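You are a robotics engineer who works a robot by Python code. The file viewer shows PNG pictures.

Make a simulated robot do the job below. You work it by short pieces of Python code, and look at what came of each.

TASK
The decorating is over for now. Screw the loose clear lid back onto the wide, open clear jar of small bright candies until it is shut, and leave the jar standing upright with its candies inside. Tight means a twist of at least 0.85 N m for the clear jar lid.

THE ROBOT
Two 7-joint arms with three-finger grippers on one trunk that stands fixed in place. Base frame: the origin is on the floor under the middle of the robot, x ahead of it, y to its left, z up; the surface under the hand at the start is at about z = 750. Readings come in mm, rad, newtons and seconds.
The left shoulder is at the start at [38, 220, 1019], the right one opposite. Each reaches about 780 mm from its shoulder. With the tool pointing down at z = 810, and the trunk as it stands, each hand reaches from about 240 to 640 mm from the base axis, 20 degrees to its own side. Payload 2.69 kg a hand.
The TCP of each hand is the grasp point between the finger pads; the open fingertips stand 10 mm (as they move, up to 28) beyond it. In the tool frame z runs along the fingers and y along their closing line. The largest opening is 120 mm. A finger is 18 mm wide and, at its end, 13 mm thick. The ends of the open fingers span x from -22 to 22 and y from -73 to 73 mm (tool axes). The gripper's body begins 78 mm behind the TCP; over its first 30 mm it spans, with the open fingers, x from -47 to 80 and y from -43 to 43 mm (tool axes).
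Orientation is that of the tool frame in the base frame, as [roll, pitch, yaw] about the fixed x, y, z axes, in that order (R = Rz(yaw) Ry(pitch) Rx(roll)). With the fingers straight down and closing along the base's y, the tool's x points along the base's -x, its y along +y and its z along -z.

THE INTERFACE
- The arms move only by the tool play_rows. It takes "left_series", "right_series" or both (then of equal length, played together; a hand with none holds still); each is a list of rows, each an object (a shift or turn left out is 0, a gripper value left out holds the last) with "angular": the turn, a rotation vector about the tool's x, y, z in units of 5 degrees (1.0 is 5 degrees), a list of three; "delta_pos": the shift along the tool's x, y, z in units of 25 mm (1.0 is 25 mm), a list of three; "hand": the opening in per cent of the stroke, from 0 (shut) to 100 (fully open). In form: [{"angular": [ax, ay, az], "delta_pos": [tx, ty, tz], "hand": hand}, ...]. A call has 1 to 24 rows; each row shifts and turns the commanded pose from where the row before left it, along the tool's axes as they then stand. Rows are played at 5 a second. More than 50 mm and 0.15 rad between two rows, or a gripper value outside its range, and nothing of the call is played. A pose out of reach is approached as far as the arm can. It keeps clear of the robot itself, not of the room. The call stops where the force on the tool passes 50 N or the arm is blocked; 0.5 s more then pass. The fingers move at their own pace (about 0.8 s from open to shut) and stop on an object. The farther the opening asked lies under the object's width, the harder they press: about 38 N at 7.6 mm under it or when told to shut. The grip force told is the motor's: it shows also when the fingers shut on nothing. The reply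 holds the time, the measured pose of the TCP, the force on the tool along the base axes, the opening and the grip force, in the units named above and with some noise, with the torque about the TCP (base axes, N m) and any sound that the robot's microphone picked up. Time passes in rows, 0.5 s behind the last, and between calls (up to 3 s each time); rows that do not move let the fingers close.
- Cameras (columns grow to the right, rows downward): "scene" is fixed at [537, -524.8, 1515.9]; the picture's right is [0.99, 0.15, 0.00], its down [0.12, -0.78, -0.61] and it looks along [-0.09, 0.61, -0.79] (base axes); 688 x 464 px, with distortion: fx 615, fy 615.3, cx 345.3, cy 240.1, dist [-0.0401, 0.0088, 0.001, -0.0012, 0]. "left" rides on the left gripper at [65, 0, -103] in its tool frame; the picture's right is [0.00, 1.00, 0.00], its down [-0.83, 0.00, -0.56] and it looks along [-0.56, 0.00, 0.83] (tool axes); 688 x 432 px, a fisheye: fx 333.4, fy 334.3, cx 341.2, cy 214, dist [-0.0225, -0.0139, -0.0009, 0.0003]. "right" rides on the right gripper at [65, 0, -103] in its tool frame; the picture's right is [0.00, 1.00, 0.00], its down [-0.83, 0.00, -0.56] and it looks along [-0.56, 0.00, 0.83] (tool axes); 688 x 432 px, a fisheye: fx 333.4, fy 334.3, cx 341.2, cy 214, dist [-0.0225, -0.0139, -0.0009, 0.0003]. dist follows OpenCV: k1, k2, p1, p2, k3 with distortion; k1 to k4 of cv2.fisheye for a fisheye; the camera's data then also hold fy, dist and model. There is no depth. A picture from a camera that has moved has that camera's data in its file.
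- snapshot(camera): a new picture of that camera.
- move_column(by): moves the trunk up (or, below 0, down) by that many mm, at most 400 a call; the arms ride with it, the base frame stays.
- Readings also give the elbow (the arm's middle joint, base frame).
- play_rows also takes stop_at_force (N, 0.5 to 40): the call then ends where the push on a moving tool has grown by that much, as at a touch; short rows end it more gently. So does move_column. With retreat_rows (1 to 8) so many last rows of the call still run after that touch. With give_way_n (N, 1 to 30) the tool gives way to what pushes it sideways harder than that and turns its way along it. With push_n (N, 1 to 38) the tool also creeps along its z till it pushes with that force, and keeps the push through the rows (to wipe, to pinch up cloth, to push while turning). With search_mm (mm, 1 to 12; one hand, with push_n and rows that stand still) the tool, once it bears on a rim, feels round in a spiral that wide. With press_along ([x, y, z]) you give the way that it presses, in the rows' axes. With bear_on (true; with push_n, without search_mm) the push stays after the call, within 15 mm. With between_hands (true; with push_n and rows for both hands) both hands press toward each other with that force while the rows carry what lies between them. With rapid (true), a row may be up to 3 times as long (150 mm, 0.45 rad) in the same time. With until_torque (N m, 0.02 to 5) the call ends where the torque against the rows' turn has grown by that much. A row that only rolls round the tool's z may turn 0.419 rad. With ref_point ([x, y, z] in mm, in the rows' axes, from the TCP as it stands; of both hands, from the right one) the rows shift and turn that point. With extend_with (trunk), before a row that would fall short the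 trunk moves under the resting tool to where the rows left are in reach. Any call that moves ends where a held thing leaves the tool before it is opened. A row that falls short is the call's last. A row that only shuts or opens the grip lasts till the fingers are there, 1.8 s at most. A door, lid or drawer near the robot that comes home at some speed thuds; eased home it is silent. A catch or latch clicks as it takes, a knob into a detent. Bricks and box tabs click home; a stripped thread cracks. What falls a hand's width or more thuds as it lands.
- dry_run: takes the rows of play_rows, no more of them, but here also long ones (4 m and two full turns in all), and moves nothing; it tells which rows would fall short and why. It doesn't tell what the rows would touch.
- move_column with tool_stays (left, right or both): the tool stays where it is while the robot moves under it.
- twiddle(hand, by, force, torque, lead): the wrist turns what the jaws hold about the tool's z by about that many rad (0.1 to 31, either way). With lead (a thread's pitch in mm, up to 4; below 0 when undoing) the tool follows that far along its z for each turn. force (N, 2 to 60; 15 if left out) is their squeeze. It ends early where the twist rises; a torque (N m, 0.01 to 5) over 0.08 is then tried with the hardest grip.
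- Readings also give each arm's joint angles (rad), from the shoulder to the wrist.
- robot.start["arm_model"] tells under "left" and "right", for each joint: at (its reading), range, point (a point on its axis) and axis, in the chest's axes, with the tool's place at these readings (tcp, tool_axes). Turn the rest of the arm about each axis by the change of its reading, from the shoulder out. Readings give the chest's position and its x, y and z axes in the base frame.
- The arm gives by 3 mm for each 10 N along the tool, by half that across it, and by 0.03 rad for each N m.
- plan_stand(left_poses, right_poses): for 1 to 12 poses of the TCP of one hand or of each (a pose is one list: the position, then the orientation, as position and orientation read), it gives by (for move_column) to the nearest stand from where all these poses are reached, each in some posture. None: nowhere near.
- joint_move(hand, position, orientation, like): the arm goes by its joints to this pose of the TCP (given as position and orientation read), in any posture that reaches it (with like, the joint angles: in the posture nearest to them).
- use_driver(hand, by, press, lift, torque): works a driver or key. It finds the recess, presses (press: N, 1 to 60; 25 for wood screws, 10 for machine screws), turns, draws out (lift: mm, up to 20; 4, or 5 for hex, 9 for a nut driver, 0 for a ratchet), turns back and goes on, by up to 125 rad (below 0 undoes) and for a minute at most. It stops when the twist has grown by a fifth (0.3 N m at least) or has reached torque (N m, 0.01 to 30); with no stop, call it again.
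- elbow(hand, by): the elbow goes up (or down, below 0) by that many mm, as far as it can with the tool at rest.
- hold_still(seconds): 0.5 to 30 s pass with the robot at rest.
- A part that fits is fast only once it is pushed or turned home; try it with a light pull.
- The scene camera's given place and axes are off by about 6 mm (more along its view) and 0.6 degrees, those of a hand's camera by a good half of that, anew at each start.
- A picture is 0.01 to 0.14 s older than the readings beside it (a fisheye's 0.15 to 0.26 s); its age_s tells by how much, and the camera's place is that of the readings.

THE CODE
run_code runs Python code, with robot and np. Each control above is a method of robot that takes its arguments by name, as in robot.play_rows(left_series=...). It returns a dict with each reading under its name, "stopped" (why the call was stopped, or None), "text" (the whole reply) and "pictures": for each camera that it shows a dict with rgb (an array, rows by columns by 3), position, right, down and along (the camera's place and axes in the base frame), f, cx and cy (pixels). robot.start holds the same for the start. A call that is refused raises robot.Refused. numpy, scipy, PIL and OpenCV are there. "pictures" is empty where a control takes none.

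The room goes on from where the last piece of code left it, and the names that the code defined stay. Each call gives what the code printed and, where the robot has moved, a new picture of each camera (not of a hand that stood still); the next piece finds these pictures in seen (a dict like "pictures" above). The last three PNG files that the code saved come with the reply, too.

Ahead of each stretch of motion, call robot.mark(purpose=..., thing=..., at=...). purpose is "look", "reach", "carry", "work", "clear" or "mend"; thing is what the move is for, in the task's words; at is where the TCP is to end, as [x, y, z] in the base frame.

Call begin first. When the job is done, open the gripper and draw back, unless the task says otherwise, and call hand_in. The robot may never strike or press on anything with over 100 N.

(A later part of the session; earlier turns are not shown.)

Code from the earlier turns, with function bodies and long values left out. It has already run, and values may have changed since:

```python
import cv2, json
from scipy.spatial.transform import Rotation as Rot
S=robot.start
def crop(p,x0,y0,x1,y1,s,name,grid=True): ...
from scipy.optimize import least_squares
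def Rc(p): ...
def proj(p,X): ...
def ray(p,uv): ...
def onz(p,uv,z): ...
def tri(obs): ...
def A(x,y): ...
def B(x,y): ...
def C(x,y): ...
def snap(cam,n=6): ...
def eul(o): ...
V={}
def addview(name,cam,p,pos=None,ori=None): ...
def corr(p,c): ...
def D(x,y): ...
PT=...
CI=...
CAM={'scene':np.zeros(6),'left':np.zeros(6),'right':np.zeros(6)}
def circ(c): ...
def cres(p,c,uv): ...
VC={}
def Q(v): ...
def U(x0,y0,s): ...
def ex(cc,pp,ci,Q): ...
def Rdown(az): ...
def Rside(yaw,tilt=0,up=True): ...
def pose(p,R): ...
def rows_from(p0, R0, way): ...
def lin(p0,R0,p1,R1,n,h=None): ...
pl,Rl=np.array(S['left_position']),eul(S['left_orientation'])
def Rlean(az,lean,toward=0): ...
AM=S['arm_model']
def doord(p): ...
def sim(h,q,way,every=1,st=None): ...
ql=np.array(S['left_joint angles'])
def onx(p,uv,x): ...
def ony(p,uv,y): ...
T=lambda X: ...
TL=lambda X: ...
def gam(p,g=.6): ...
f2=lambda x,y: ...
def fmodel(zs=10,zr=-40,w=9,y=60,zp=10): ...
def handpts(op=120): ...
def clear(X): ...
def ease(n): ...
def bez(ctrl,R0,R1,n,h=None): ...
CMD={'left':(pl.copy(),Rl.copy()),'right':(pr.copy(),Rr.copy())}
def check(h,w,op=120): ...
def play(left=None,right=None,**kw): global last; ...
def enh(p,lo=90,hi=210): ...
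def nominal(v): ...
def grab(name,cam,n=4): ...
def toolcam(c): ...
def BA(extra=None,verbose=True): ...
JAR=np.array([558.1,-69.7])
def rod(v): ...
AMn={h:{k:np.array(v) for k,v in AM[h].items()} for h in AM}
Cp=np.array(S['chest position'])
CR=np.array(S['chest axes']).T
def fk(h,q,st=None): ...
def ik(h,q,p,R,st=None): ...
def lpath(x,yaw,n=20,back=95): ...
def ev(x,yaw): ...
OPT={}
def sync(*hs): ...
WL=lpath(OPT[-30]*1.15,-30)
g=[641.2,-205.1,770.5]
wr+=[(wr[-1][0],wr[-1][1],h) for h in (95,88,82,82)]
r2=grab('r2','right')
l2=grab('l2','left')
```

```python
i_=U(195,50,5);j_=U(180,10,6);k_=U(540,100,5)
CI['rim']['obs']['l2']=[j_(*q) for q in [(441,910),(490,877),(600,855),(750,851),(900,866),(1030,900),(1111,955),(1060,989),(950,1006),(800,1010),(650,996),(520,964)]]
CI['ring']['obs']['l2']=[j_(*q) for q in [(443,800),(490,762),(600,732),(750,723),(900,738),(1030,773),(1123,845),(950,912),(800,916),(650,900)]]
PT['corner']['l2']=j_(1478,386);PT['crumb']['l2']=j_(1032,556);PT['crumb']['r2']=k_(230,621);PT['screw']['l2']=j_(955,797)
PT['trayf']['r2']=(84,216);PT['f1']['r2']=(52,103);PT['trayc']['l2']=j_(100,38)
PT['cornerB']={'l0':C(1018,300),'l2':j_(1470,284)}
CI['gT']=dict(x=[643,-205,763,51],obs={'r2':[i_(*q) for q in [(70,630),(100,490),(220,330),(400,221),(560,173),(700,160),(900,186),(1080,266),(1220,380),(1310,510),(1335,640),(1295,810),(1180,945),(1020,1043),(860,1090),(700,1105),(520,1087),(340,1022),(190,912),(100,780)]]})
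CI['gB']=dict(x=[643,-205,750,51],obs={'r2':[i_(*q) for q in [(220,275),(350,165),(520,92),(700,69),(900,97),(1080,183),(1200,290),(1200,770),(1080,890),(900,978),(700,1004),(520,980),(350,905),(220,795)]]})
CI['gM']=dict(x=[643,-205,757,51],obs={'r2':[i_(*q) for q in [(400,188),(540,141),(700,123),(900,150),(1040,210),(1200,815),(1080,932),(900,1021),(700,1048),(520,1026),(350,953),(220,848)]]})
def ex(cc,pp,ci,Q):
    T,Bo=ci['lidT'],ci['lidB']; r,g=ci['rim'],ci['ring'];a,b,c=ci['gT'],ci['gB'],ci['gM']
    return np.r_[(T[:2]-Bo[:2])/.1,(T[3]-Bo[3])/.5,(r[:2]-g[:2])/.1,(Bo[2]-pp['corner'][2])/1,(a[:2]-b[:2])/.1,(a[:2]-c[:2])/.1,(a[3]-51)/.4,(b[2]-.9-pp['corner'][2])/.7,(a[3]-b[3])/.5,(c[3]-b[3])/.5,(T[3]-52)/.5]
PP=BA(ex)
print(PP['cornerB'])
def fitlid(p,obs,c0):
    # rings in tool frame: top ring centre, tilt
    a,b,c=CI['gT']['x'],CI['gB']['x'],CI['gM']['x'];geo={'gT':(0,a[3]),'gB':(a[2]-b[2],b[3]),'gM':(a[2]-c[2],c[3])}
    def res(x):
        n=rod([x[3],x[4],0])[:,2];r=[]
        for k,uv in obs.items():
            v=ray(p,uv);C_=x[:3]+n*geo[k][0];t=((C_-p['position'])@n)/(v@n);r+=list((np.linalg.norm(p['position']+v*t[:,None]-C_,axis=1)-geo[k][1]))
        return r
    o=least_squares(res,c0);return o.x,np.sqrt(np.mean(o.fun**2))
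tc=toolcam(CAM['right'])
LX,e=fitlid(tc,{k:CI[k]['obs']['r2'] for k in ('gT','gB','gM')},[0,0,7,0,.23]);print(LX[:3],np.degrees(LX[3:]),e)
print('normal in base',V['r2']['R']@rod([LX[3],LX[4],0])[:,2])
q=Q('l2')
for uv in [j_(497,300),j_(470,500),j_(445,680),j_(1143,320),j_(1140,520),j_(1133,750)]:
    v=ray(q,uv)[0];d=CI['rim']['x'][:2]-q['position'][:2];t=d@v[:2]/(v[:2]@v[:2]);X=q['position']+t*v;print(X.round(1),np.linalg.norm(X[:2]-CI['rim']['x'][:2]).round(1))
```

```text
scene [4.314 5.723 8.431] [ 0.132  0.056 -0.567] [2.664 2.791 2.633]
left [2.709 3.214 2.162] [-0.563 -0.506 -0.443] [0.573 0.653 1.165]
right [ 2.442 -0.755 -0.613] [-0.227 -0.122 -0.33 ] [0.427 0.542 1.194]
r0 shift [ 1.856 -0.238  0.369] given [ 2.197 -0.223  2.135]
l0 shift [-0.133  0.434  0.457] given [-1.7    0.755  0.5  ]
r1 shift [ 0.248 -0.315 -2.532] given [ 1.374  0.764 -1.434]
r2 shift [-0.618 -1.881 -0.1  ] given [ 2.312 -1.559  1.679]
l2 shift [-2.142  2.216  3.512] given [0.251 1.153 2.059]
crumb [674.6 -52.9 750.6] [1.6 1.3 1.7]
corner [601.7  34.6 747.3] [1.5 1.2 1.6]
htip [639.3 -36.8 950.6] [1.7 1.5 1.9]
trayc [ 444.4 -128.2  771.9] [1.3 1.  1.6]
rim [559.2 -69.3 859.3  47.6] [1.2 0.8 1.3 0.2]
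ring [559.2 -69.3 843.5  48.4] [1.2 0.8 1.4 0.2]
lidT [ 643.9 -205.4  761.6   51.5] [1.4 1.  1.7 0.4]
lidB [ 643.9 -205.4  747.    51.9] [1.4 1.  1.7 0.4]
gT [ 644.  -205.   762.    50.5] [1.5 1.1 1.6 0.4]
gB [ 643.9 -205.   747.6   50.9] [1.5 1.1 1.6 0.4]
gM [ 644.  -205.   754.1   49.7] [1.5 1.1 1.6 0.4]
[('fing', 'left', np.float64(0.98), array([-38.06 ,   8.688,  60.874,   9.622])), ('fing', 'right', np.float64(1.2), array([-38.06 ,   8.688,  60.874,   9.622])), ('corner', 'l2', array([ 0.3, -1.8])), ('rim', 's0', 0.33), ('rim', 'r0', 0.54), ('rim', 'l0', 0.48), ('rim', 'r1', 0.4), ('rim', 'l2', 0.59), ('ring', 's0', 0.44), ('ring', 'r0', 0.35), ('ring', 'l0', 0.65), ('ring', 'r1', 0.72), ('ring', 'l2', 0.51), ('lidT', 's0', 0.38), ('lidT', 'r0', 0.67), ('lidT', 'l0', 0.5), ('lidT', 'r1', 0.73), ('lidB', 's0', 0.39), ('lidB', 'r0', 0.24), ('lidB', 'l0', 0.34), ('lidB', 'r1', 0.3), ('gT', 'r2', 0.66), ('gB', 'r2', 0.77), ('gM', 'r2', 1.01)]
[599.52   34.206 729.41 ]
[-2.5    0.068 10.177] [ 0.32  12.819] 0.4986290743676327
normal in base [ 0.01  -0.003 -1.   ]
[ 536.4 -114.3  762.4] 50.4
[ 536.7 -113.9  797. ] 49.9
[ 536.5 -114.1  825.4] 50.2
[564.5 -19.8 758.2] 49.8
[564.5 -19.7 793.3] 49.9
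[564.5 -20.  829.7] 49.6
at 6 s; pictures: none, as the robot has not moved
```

```python
JAR=CI['rim']['x'][:2].copy();TZ=747.5
print('handle',tri([(Q('s0'),D(978,428)),(Q('l2'),(359,270.5))]),tri([(Q('s0'),D(1075,510)),(Q('r0'),D(868,738))]))
HA=np.array([641.,-40,951]);HB=np.array([720.,-119,951])
def hdist(X):
    d=HB-HA;t=np.clip((X-HA)@d/(d@d),0,1);return float((np.linalg.norm(X-HA-t[:,None]*d,axis=1)-12).min().round())
def handpts(op=120):
    P=[];e=(120-op)*.33
    for sy,xs in ((1,(-24,-12,0,12,24)),(-1,(-11,0,11))):
        for x in xs:
            for y,z in ((op/2,10+e),(op/2+13,10+e),(op/2,-38+e),(op/2+24,-45+e)): P.append([x,sy*y,z])
            for t in np.linspace(0,1,6): P.append([x,sy*((op/2+22)*(1-t)+40*t),(-51+e)*(1-t)-88*t])
    for x,ys in ((-47,(-22,0,22)),(-30,(-43,43)),(0,(-43,43)),(30,(-43,43)),(55,(-25,25)),(82,(-25,0,25))):
        for y in ys:
            for z in (-78,-93,-108,-140): P.append([x,y,z])
    return np.array(P,float)
_clear=clear
def clear(X):
    d=_clear(X);d['handle']=hdist(X);return d
LN=rod([np.radians(.15),np.radians(13.1),0])[:,2]; LC=LX[:3].copy()   # lid normal (down) and top-ring centre in tool
def Rlid(az):
    ax=np.cross(LN,[0,0,1.]);return Rdown(az)@rod(ax/np.linalg.norm(ax)*np.arcsin(np.linalg.norm(ax)))
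def lidpose(c,az): R=Rlid(az);return np.array(c,float)-R@LC,R
sync('left','right')
ph,Rh=lidpose(np.r_[JAR,860.3+15.5+14],255)
p0,R0=CMD['right']
c=np.array([p0,p0+[-3,0,100],[570,-205,905],[545,-160,905],ph]);n=16
wr=bez(c,R0,Rh,n)
ss=np.clip((np.arange(1,n+1)-2)/(n-2),0,1);ss=.75*ss+.25*(.5-.5*np.cos(np.pi*ss))
wr=[(p,Rlid(180+75*s),None) for (p,_,_),s in zip(wr,ss)]
check('right',wr,104)
for p,R,_ in wr:
    cc=p+R@LC;print(p.round(),'lid-jar',round(np.linalg.norm(cc[:2]-JAR)-102),round(cc[2]-15.5-860.3),clear(handpts(104)@R.T+p))
Rs=Rside(-30,0,False);gl=np.r_[JAR,793]
wl=[(p+np.array([1,0.5,-2])*(i+1)/9,R,None) for i,(p,R,_) in enumerate(WL[11:])]
wl=[(p+Rs[:,2]*b,R,None) for (p,R,_),b in zip(wl,[0,0,0,0,0,0,1,4,9])]
wl+=[(gl-Rs[:,2]*b,Rs,None) for b in (75,64,54,45,38,33,30)]
check('left',wl);sim('left',last['left_joint angles'],wl,2);sim('right',last['right_joint angles'],wr,4);
```

```text
handle (array([639.7, -33.8, 950. ]), [array([ 0.2, -1.3]), array([-1.1, -1.1])]) (array([693.2, -90.5, 951.2]), [array([-0.1,  0.2]), array([0.1, 0.1])])
right 16 max step 22.0 0.107 {'table': 10.0, 'tray': 35.0, 'door': 89.0, 'handle': 32.0, 'jar': 9.0, 'dark': 43.0} every row is in reach
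[ 640. -203.  778.] lid-jar 57 -107 {'table': 10.0, 'tray': 36.0, 'door': 102.0, 'handle': 81.0, 'jar': 24.0, 'dark': 45.0}
[ 639. -203.  789.] lid-jar 56 -97 {'table': 21.0, 'tray': 35.0, 'door': 103.0, 'handle': 79.0, 'jar': 24.0, 'dark': 46.0}
[ 637. -203.  802.] lid-jar 55 -83 {'table': 34.0, 'tray': 37.0, 'door': 107.0, 'handle': 81.0, 'jar': 21.0, 'dark': 43.0}
[ 633. -203.  817.] lid-jar 52 -68 {'table': 50.0, 'tray': 44.0, 'door': 112.0, 'handle': 81.0, 'jar': 19.0, 'dark': 43.0}
[ 626. -202.  835.] lid-jar 48 -50 {'table': 67.0, 'tray': 55.0, 'door': 120.0, 'handle': 82.0, 'jar': 19.0, 'dark': 44.0}
[ 617. -200.  852.] lid-jar 41 -33 {'table': 85.0, 'tray': 68.0, 'door': 130.0, 'handle': 85.0, 'jar': 27.0, 'dark': 49.0}
[ 604. -196.  869.] lid-jar 32 -16 {'table': 102.0, 'tray': 83.0, 'door': 141.0, 'handle': 91.0, 'jar': 18.0, 'dark': 58.0}
[ 589. -189.  884.] lid-jar 20 -1 {'table': 116.0, 'tray': 96.0, 'door': 151.0, 'handle': 99.0, 'jar': 9.0, 'dark': 72.0}
[ 575. -176.  894.] lid-jar 3 9 {'table': 126.0, 'tray': 107.0, 'door': 159.0, 'handle': 104.0, 'jar': 15.0, 'dark': 91.0}
[ 564. -158.  899.] lid-jar -16 14 {'table': 132.0, 'tray': 111.0, 'door': 161.0, 'handle': 103.0, 'jar': 20.0, 'dark': 109.0}
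[ 558. -139.  901.] lid-jar -36 16 {'table': 134.0, 'tray': 114.0, 'door': 150.0, 'handle': 94.0, 'jar': 22.0, 'dark': 126.0}
[ 555. -121.  902.] lid-jar -54 16 {'table': 134.0, 'tray': 117.0, 'door': 137.0, 'handle': 82.0, 'jar': 21.0, 'dark': 138.0}
[ 555. -105.  901.] lid-jar -71 16 {'table': 133.0, 'tray': 119.0, 'door': 124.0, 'handle': 70.0, 'jar': 19.0, 'dark': 150.0}
[556. -91. 900.] lid-jar -84 15 {'table': 133.0, 'tray': 121.0, 'door': 111.0, 'handle': 56.0, 'jar': 18.0, 'dark': 161.0}
[557. -81. 900.] lid-jar -95 14 {'table': 132.0, 'tray': 122.0, 'door': 98.0, 'handle': 43.0, 'jar': 17.0, 'dark': 170.0}
[558. -74. 899.] lid-jar -102 14 {'table': 131.0, 'tray': 123.0, 'door': 89.0, 'handle': 32.0, 'jar': 15.0, 'dark': 177.0}
left 16 max step 20.0 0.112 {'table': 22.0, 'tray': 26.0, 'door': 64.0, 'handle': 142.0, 'jar': 12.0, 'dark': 240.0} every row is in reach
[430. -24. 868.] [ 2.4   0.1   0.95  2.3   0.47  1.42 -0.79] e0.000 elb [ 305.  225. 1138.] wr [238.  32. 961.] door 101
[446. -26. 838.] [ 2.26  0.04  0.76  2.23  0.1   1.53 -0.7 ] e0.000 elb [ 320.  212. 1096.] wr [247.  48. 894.] door 100
[461. -25. 814.] [ 2.15  0.01  0.6   2.11 -0.17  1.57 -0.62] e0.000 elb [ 327.  208. 1062.] wr [263.  67. 841.] door 98
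[476. -25. 798.] [ 2.08  0.01  0.51  1.98 -0.35  1.57 -0.55] e0.000 elb [ 329.  208. 1039.] wr [283.  81. 805.] door 96
[494. -32. 793.] [ 2.05 -0.01  0.5   1.88 -0.39  1.52 -0.51] e0.001 elb [ 329.  204. 1031.] wr [303.  78. 793.] door 99
[512. -42. 793.] [ 2.04 -0.02  0.51  1.8  -0.38  1.45 -0.5 ] e0.001 elb [ 329.  199. 1030.] wr [322.  68. 793.] door 103
[526. -50. 793.] [ 2.04 -0.04  0.52  1.73 -0.37  1.4  -0.49] e0.000 elb [ 329.  194. 1028.] wr [335.  60. 793.] door 106
[533. -54. 793.] [ 2.03 -0.05  0.53  1.69 -0.36  1.37 -0.48] e0.000 elb [ 329.  191. 1027.] wr [342.  56. 793.] door 108
[ 633. -203.  817.] [ 2.1   0.28  1.08  0.69 -1.16 -1.21  0.19] e0.000 elb [ 322. -277. 1057.] wr [ 583. -211. 1032.] door 203
[ 589. -189.  884.] [ 2.28  0.44  1.14  1.03 -1.14 -1.28 -0.05] e0.000 elb [ 299. -322. 1103.] wr [ 547. -215. 1098.] door 229
[ 555. -121.  902.] [ 2.3   0.4   1.22  1.14 -1.11 -1.33 -0.31] e0.000 elb [ 301. -309. 1112.] wr [ 527. -162. 1116.] door 206
[558. -74. 899.] [ 2.23  0.24  1.29  0.93 -1.07 -1.41 -0.67] e0.000 elb [ 316. -264. 1099.] wr [ 546. -122. 1114.] door 166
at 6 s; pictures: scene
```

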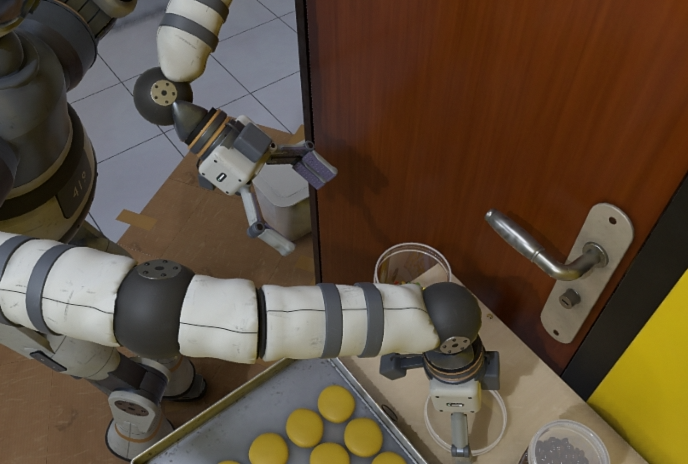

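```python
c=np.array([p0,p0+[-2,0,125],[595,-215,935],[545,-165,925],ph])
wr=[(p,Rlid(180+75*s),None) for (p,_,_),s in zip(bez(c,R0,Rh,n),ss)]
check('right',wr,104)
print([(round(np.linalg.norm((p+R@LC)[:2]-JAR)-102),round((p+R@LC)[2]-875.8)) for p,R,_ in wr])
d=robot.dry_run(left_series=rows_from(*CMD['left'],wl),right_series=rows_from(*CMD['right'],wr));print(d['text'])
if d['text']=='every row is in reach':
    robot.mark(purpose='carry',thing='clear lid',at=[float(v) for v in ph])
    r=play(left=wl,right=wr)
```

```text
right 16 max step 24.1 0.107 {'table': 11.0, 'tray': 35.0, 'door': 89.0, 'handle': 32.0, 'jar': 15.0, 'dark': 38.0} every row is in reach
[(57, -106), (56, -95), (56, -80), (54, -62), (52, -43), (48, -21), (42, 0), (30, 18), (12, 30), (-10, 33), (-31, 31), (-51, 27), (-69, 23), (-83, 19), (-94, 16), (-102, 14)]
every row is in reach
left off cmd [-0.829  3.319  0.3  ] [-0.262  0.084  0.321]
right off cmd [ 2.727 -2.077 -0.345] [-0.033  0.236 -0.241]
time_s: 9.5
left_position: [532.4, -51.0, 793.3]
left_orientation: [-1.359, 1.566, -1.877]
left_contact_force: [-0.1, 0.0, 1.0]
left_torque: [-0.01, 0.02, 0.0]
left_gripper_width: 119.9
left_finger_force: 0.1
left_joint angles: [2.032, -0.051, 0.522, 1.696, -0.358, 1.377, -0.471]
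left_elbow: [326.2, 190.7, 1027.8]
right_position: [560.8, -76.0, 898.8]
right_orientation: [3.135, 0.227, -1.838]
right_contact_force: [0.2, -0.2, -0.9]
right_torque: [-0.01, 0.0, 0.01]
right_gripper_width: 103.6
right_finger_force: 21.8
right_joint angles: [2.213, 0.232, 1.307, 0.899, -1.082, -1.428, -0.679]
right_elbow: [314.5, -261.8, 1097.0]
left joints allow a turn about the tool's z of: [1.047, -5.76]
right joints allow a turn about the tool's z of: [3.84, -2.269]
trunk travel left (down, up): [-385.0, 52.0]
chest position: [19.3, 1.2, 1027.6]
chest axes: [[0.9392, -0.0001, -0.3434], [0.0, 1.0, -0.0001], [0.3434, 0.0001, 0.9392]]
at 10 s; pictures: scene, right, left
```

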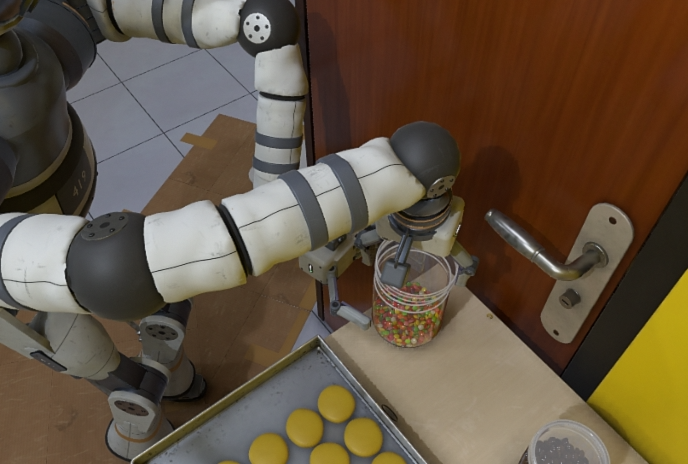

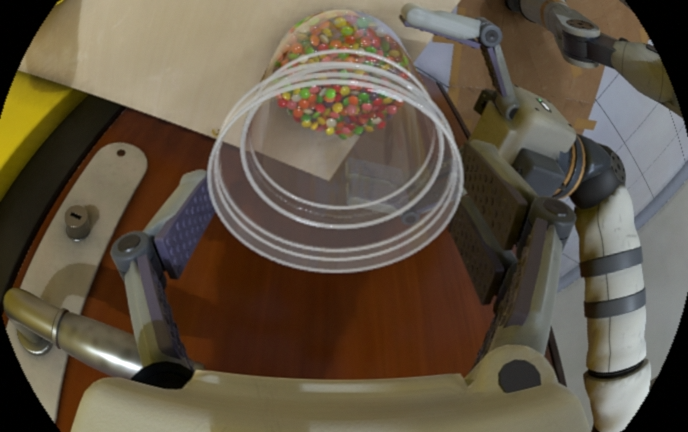

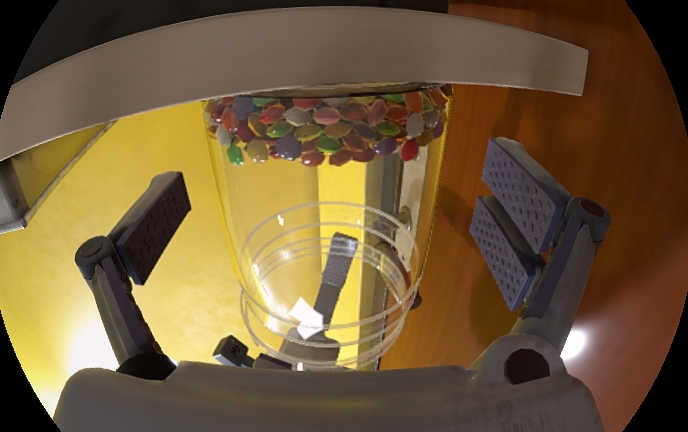

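```python
r3=grab('r3','right');l3=grab('l3','left');s3=grab('s3','scene')
crop(r3,195,35,480,285,5,'a.png');crop(l3,190,70,470,380,4,'b.png');crop(s3,340,205,520,360,7,'c.png');
```

```text
at 10 s; pictures: a.png, b.png, c.png
```

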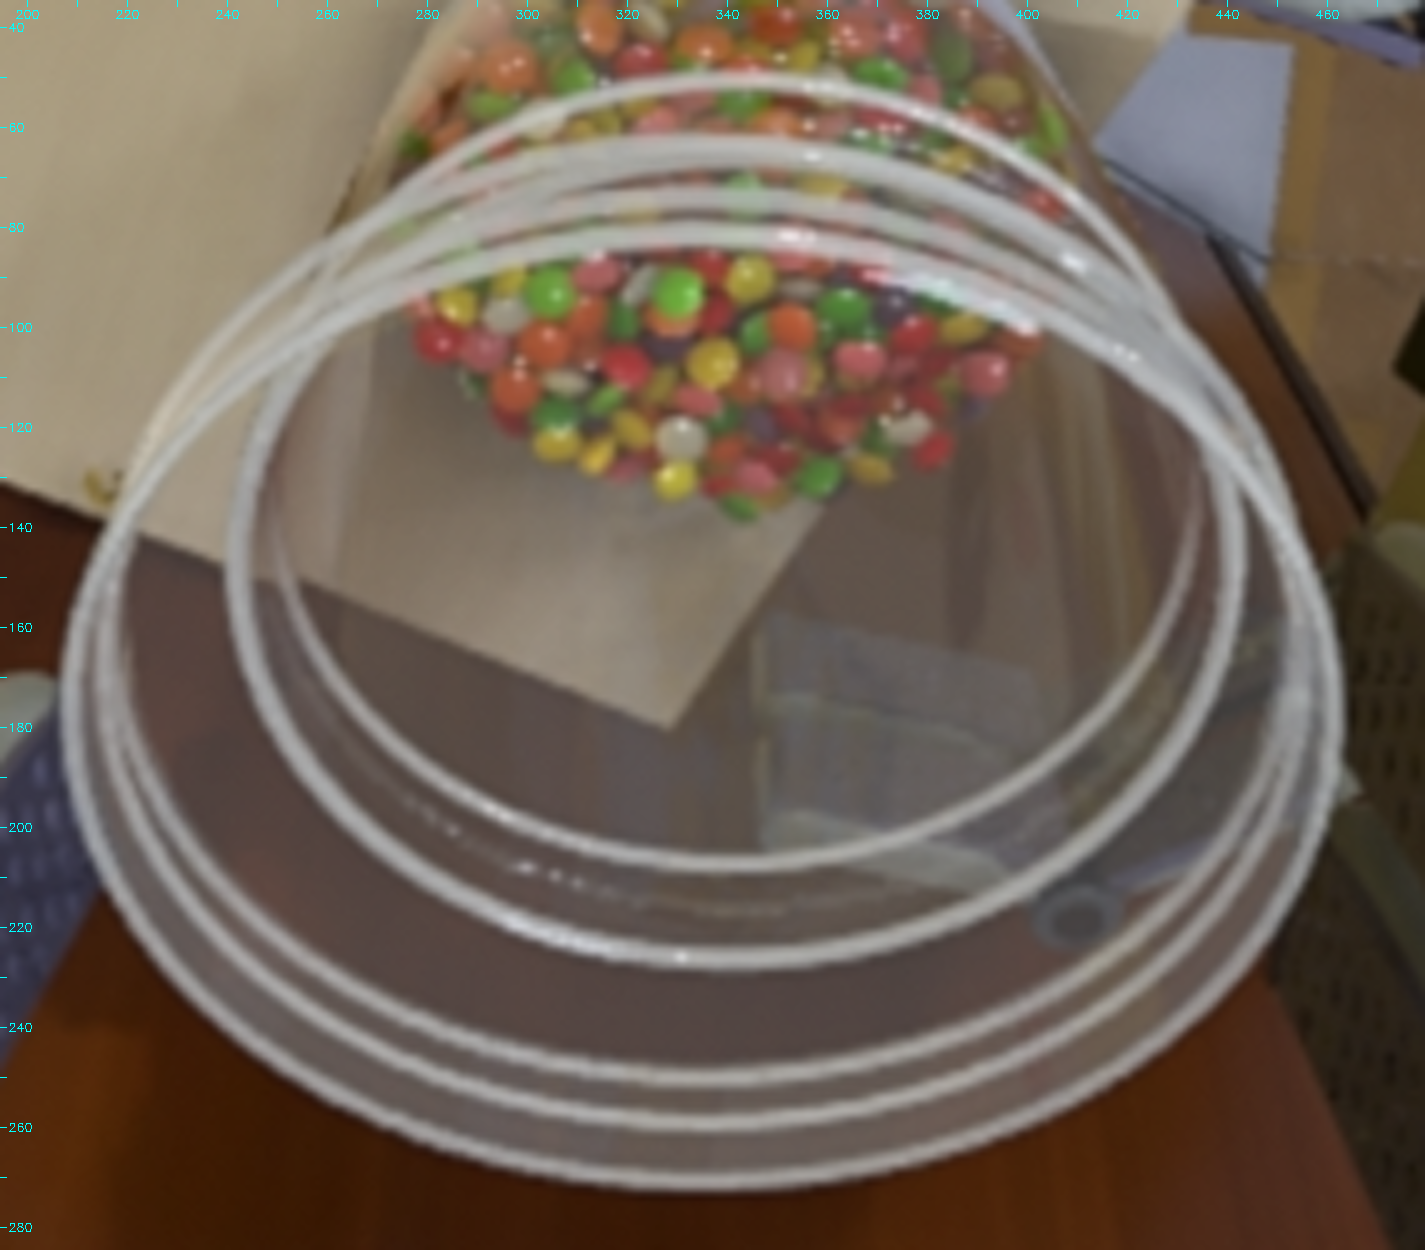

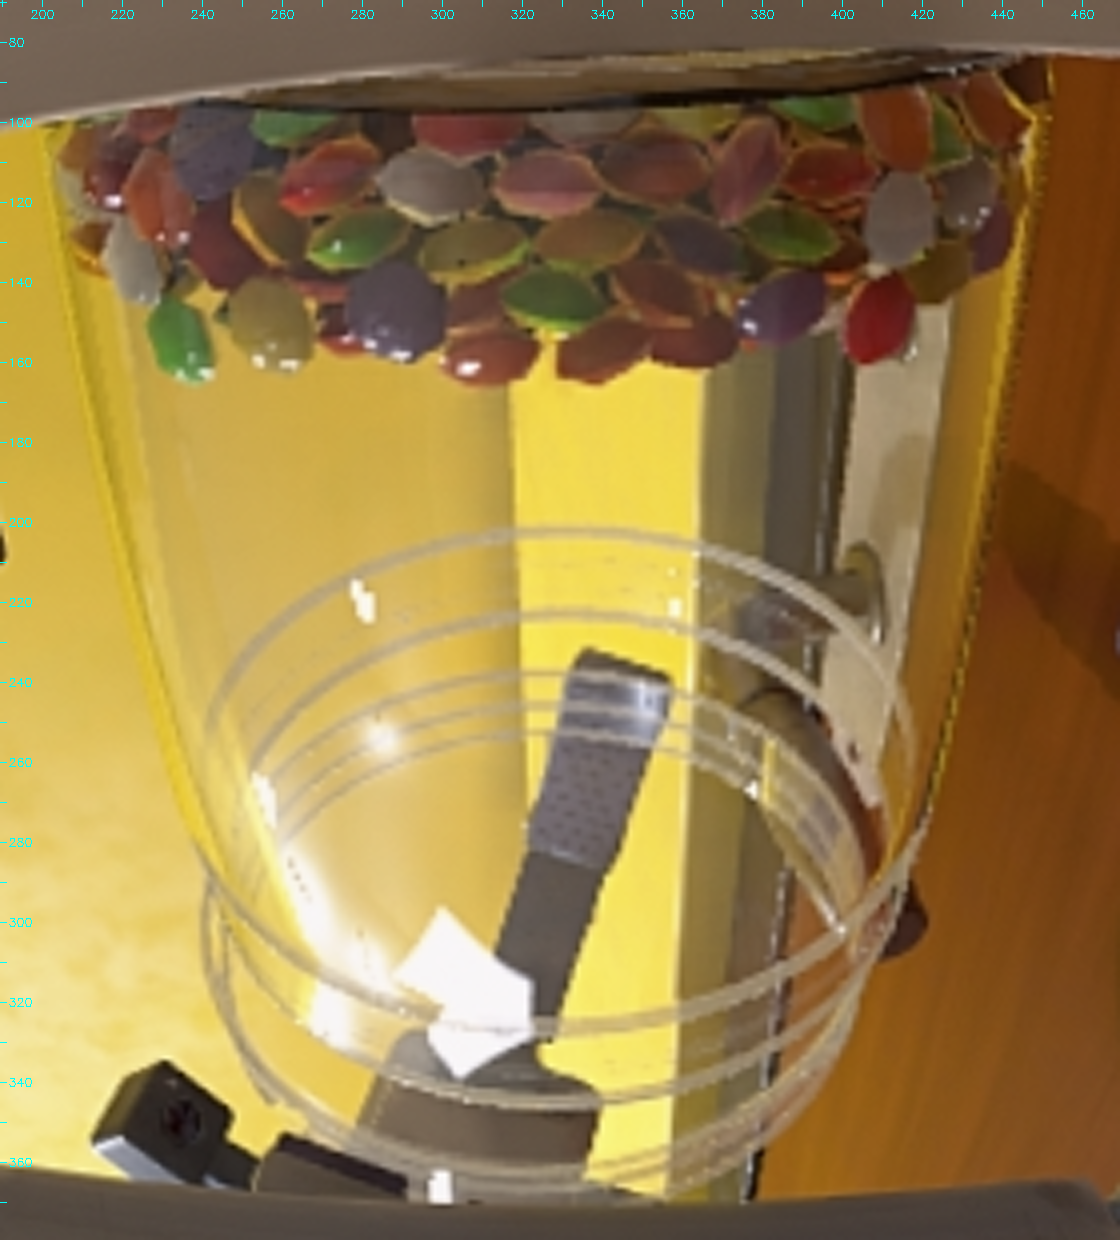

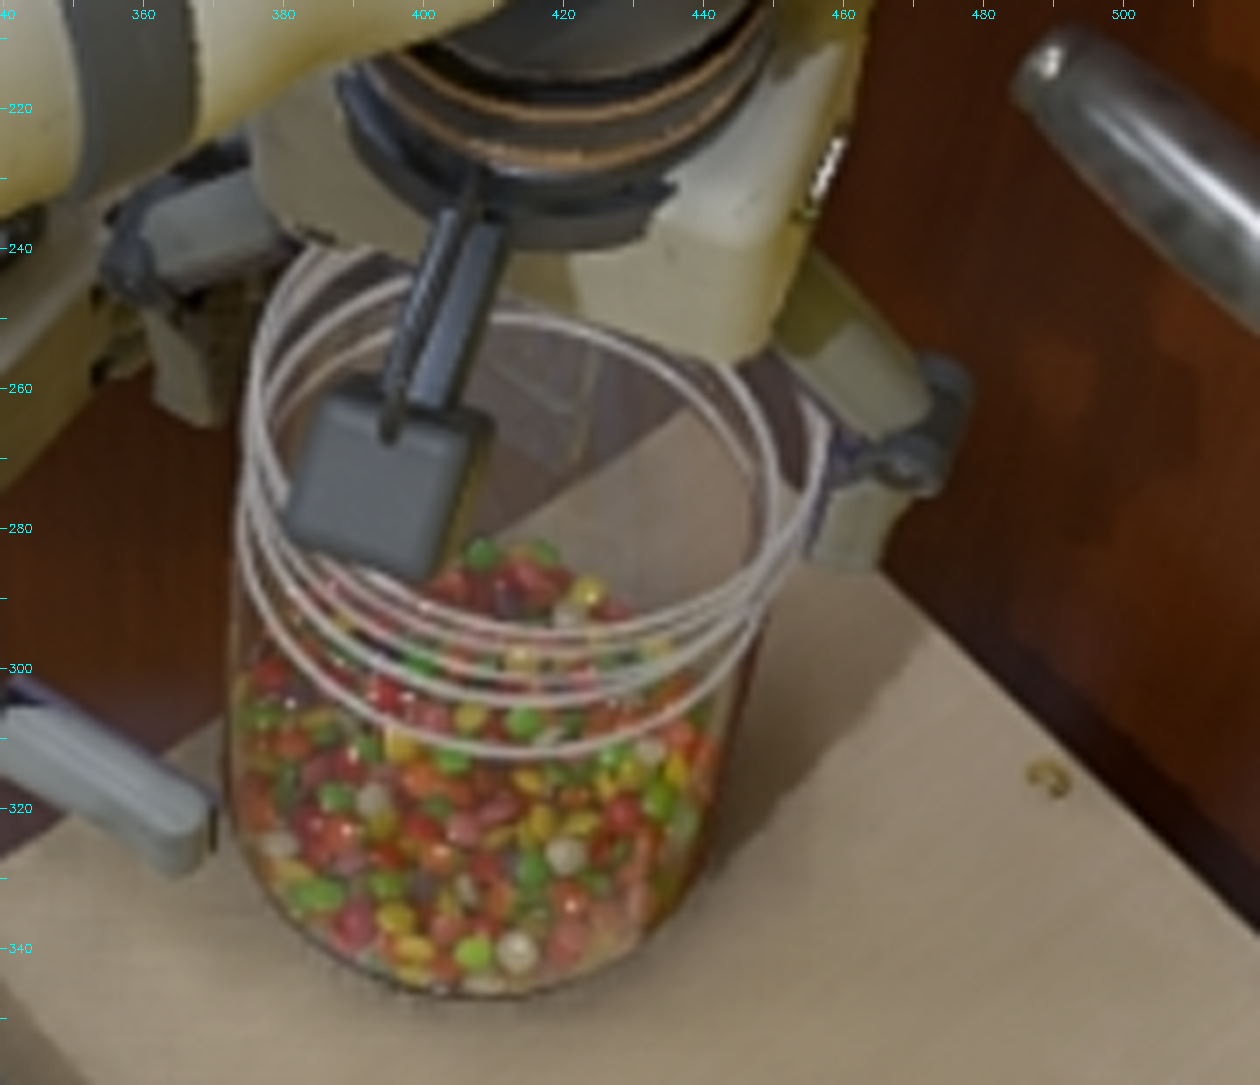

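```python
m_=U(195,35,5);n_=U(190,70,4);o_=U(340,205,7)
CI['rim']['obs']['r3']=[m_(*q) for q in [(238,560),(258,430),(270,695),(350,805),(480,900),(600,945),(730,959),(870,940),(1000,890),(1130,785),(1205,675),(1235,550),(700,160)]]
CI['ring']['obs']['r3']=[m_(*q) for q in [(450,163),(580,99),(740,78),(880,98),(1000,150),(1090,215),(1170,620),(1090,735),(970,815),(850,853),(730,863),(600,848),(480,803),(370,717),(305,620)]]
CI['rim']['obs']['l3']=[n_(*q) for q in [(280,738),(360,668),(460,626),(560,613),(660,622),(760,665),(820,712),(760,1063),(660,1092),(550,1102),(440,1086),(360,1057)]]
CI['ring']['obs']['l3']=[n_(*q) for q in [(225,700),(310,613),(430,552),(560,532),(690,548),(800,594),(880,670),(830,940),(740,995),(640,1022),(540,1028),(440,1015),(330,973),(250,910)]]
PT['corner']['r3']=m_(670,731);PT['crumb']['r3']=m_(104,484);PT['screw']['r3']=(121.5,153);PT['corner']['l3']=(583,96)
CI['hT']=dict(x=[561,-70,889,50.5],obs={'r3':[m_(*q) for q in [(70,705),(100,565),(220,405),(400,296),(560,248),(700,235),(900,262),(1080,341),(1220,455),(1310,585),(1335,715),(1297,885),(1183,1022),(1020,1122),(860,1169),(700,1184),(520,1165),(340,1099),(190,988),(100,857)]],
 's3':[o_(*q) for q in [(450,620),(560,636),(660,622),(820,440)]],'l3':[n_(*q) for q in [(350,787),(450,745),(540,731),(680,748)]]})
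CI['hB']=dict(x=[561,-70,875,50.9],obs={'r3':[m_(*q) for q in [(220,350),(300,272),(520,166),(1200,847),(1080,966),(900,1053),(700,1078),(520,1054),(350,979),(220,868)]],
 's3':[o_(*q) for q in [(370,637),(470,676),(560,684)]],'l3':[n_(*q) for q in [(340,740),(450,688),(540,673),(690,692)]]})
ex0=ex
def ex(cc,pp,ci,Q):
    a,b=ci['hT'],ci['hB']
    return np.r_[ex0(cc,pp,ci,Q),(a[:2]-b[:2])/.2,(a[3]-ci['gT'][3])/.1,(b[3]-ci['gB'][3])/.1]
PP=BA(ex)
print('lid - rim',CI['hB']['x'][:3]-CI['rim']['x'][:3])
tc=toolcam(CAM['right'])
LX,e=fitlid(tc,{'gT':CI['hT']['obs']['r3'],'gB':CI['hB']['obs']['r3']},[0,0,7,0,.23]);print(LX[:3],np.degrees(LX[3:]),e,V['r3']['R']@rod([LX[3],LX[4],0])[:,2])
def fitjar(p,v,c0):
    a,b=CI['rim']['x'],CI['ring']['x'];geo={'rim':(0,a[3]),'ring':(a[2]-b[2],b[3])}
    def res(x):
        n=rod([x[3],x[4],0])[:,2];r=[]
        for k in geo:
            w=ray(p,CI[k]['obs'][v]);C_=x[:3]+n*geo[k][0];t=((C_-p['position'])@n)/(w@n);r+=list((np.linalg.norm(p['position']+w*t[:,None]-C_,axis=1)-geo[k][1]))
        return r
    o=least_squares(res,c0);return o.x,np.sqrt(np.mean(o.fun**2))
JX,e=fitjar(tc,'r3',[0,0,40,0,.23]);print(JX[:3],np.degrees(JX[3:]),e,'jar-lid base',V['r3']['R']@(JX[:3]-LX[:3]))
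ql3=corr(V['l3']['p'],CAM['left'])
o=least_squares(lambda c:[ (lambda v:np.cross(v[:2]/np.linalg.norm(v[:2]),c[:2]-ql3['position'][:2]))(ray(ql3,uv)[0])**2/100-c[2]**2/100 for uv in [n_(45,160),n_(82,420),n_(140,700),n_(1052,130),n_(1018,400),n_(955,700)]]+[(c[2]-50)*5],[559,-69,50])
print('jar by outline',o.x,'in left tool',(np.r_[o.x[:2],793]-V['l3']['pos'])@V['l3']['R'],'by BA',(np.r_[CI['rim']['x'][:2],793]-V['l3']['pos']-VC['l3'][:3]@Rc(V['l3']['p']))@V['l3']['R'])
```

```text
scene [4.498 6.918 8.514] [ 0.002  0.073 -0.429] [2.512 2.428 2.562]
left [2.454 2.446 1.804] [-0.137 -0.611 -0.421] [0.535 0.5   0.882]
right [ 2.812 -0.912 -1.002] [-0.141 -0.008 -0.364] [0.403 0.476 0.897]
r0 shift [1.89  0.253 0.091] given [ 2.197 -0.223  2.135]
l0 shift [-0.337  0.5    0.432] given [-1.7    0.755  0.5  ]
r1 shift [ 0.438  0.383 -2.371] given [ 1.374  0.764 -1.434]
r2 shift [-0.194 -1.066  0.117] given [ 2.312 -1.559  1.679]
l2 shift [-2.119  1.953  4.546] given [0.251 1.153 2.059]
r3 shift [-0.877 -0.755  0.966] given [1.287 0.622 2.173]
l3 shift [ 0.543 -0.954 -1.223] given [ 1.882 -0.602  1.203]
crumb [675.3 -51.5 750.9] [1.2 1.  1.3]
corner [601.2  35.9 747.4] [1.1 0.9 1. ]
htip [639.1 -36.1 951.1] [1.4 1.4 1.6]
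trayc [ 444.5 -127.6  772.6] [1.  0.8 1.2]
rim [559.1 -68.7 859.8  47.5] [0.8 0.7 0.9 0.2]
ring [559.1 -68.7 844.1  48.3] [0.8 0.7 0.9 0.2]
lidT [ 644.  -204.5  762.2   51.5] [1.  0.8 1.3 0.3]
lidB [ 644.  -204.4  747.4   51.9] [1.  0.8 1.2 0.4]
gT [ 644.3 -204.   762.4   50.7] [1.  0.9 1.  0.2]
gB [ 644.2 -204.   747.9   50.9] [1.  0.9 1.1 0.2]
gM [ 644.3 -204.   754.5   49.8] [1.  0.9 1.1 0.3]
hT [561.5 -72.5 890.9  50.7] [0.8 0.7 1.  0.2]
hB [561.5 -72.6 876.6  50.9] [0.8 0.7 1.  0.2]
[('fing', 'left', np.float64(1.02), array([-38.117,   8.741,  61.071,   9.54 ])), ('fing', 'right', np.float64(1.22), array([-38.117,   8.741,  61.071,   9.54 ])), ('screw', 'l2', array([ 1.6, -0.7])), ('screw', 'r3', array([-1.2, -1.4])), ('corner', 'l2', array([ 0.6, -2.1])), ('rim', 's0', 0.37), ('rim', 'r0', 0.58), ('rim', 'l0', 0.44), ('rim', 'r1', 0.41), ('rim', 'l2', 0.63), ('rim', 'r3', 0.96), ('rim', 'l3', 1.31), ('ring', 's0', 0.47), ('ring', 'r0', 0.38), ('ring', 'l0', 0.58), ('ring', 'r1', 0.73), ('ring', 'l2', 0.58), ('ring', 'r3', 0.55), ('ring', 'l3', 0.96), ('lidT', 's0', 0.38), ('lidT', 'r0', 0.66), ('lidT', 'l0', 0.48), ('lidT', 'r1', 0.74), ('lidB', 's0', 0.38), ('lidB', 'r0', 0.26), ('lidB', 'l0', 0.31), ('lidB', 'r1', 0.31), ('gT', 'r2', 0.63), ('gB', 'r2', 0.8), ('gM', 'r2', 1.04), ('hT', 'r3', 0.7), ('hT', 's3', 0.51), ('hT', 'l3', 0.82), ('hB', 'r3', 0.79), ('hB', 's3', 0.16), ('hB', 'l3', 1.33)]
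lid - rim [ 2.351 -3.931 16.774]
[-2.371  0.114  9.402] [-0.016 13.211] 0.3790870722724639 [-0.007 -0.002 -1.   ]
[ 1.592  2.997 41.165] [-0.53  12.513] 0.42661981538045163 jar-lid base [ -2.116   3.983 -31.821]
jar by outline [557.251 -67.92   49.998] in left tool [ 0.341 -2.394 29.968] by BA [-0.884 -1.571 31.013]
at 10 s; pictures: none, as the robot has not moved
```

```python
sync('left','right')
LC=LX[:3].copy();LN=rod([np.radians(-.1),np.radians(12.95),0])[:,2]
pL,RL=CMD['left'];gl=pL+RL@np.array([0,-2,30.3])
wl=[(p,R,h) for (p,R,_),h in zip(bez([pL,gl],RL,Rs,4),(100,98,96,93))]
wl+=[(gl,Rs,h) for h in (89,86,83,78)]
pR,RR=CMD['right'];c0=pR+RR@LC
p1,R1=lidpose(c0+[-2.25,3.95,-11],255)
wr=bez([pR,p1],RR,R1,8)
check('left',wl[:4],114)
robot.mark(purpose='reach',thing='clear jar of candies',at=[float(v) for v in gl])
r=play(left=wl,right=wr)
r4=grab('r4','right');l4=grab('l4','left');s4=grab('s4','scene')
crop(r4,195,35,480,285,5,'a.png');crop(l4,160,100,500,390,4,'b.png');crop(s4,340,205,520,360,7,'c.png');
```

```text
left 4 max step 9.6 0.002 {'table': 22.0, 'tray': 31.0, 'door': 59.0, 'handle': 130.0, 'jar': 5.0, 'dark': 211.0} every row is in reach
left off cmd [ 1.765 -1.46   0.56 ] [-0.162 -0.29   0.034]
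right off cmd [1.3   1.827 1.195] [ 0.014 -0.166  0.216]
time_s: 11.5
left_position: [559.5, -69.2, 793.9]
left_orientation: [0.013, 1.565, -0.51]
left_contact_force: [-1.3, -0.6, -0.8]
left_torque: [0.01, 0.0, -0.01]
left_gripper_width: 96.7
left_finger_force: 14.9
left_joint angles: [2.007, -0.091, 0.531, 1.546, -0.351, 1.271, -0.445]
left_elbow: [327.7, 177.6, 1022.7]
right_position: [559.8, -70.2, 889.0]
right_orientation: [-3.137, 0.227, -1.828]
right_contact_force: [0.5, 0.3, 0.4]
right_torque: [0.02, -0.03, -0.02]
right_gripper_width: 103.6
right_finger_force: 22.4
right_joint angles: [2.203, 0.241, 1.297, 0.941, -1.093, -1.388, -0.663]
right_elbow: [318.4, -262.7, 1091.9]
left joints allow a turn about the tool's z of: [1.047, -5.76]
right joints allow a turn about the tool's z of: [3.84, -2.269]
trunk travel left (down, up): [-385.0, 52.0]
chest position: [19.2, 1.1, 1027.6]
chest axes: [[0.9392, 0.0, -0.3433], [0.0, 1.0, 0.0], [0.3433, 0.0, 0.9392]]
at 12 s; pictures: scene, right, left, a.png, b.png, c.png
```

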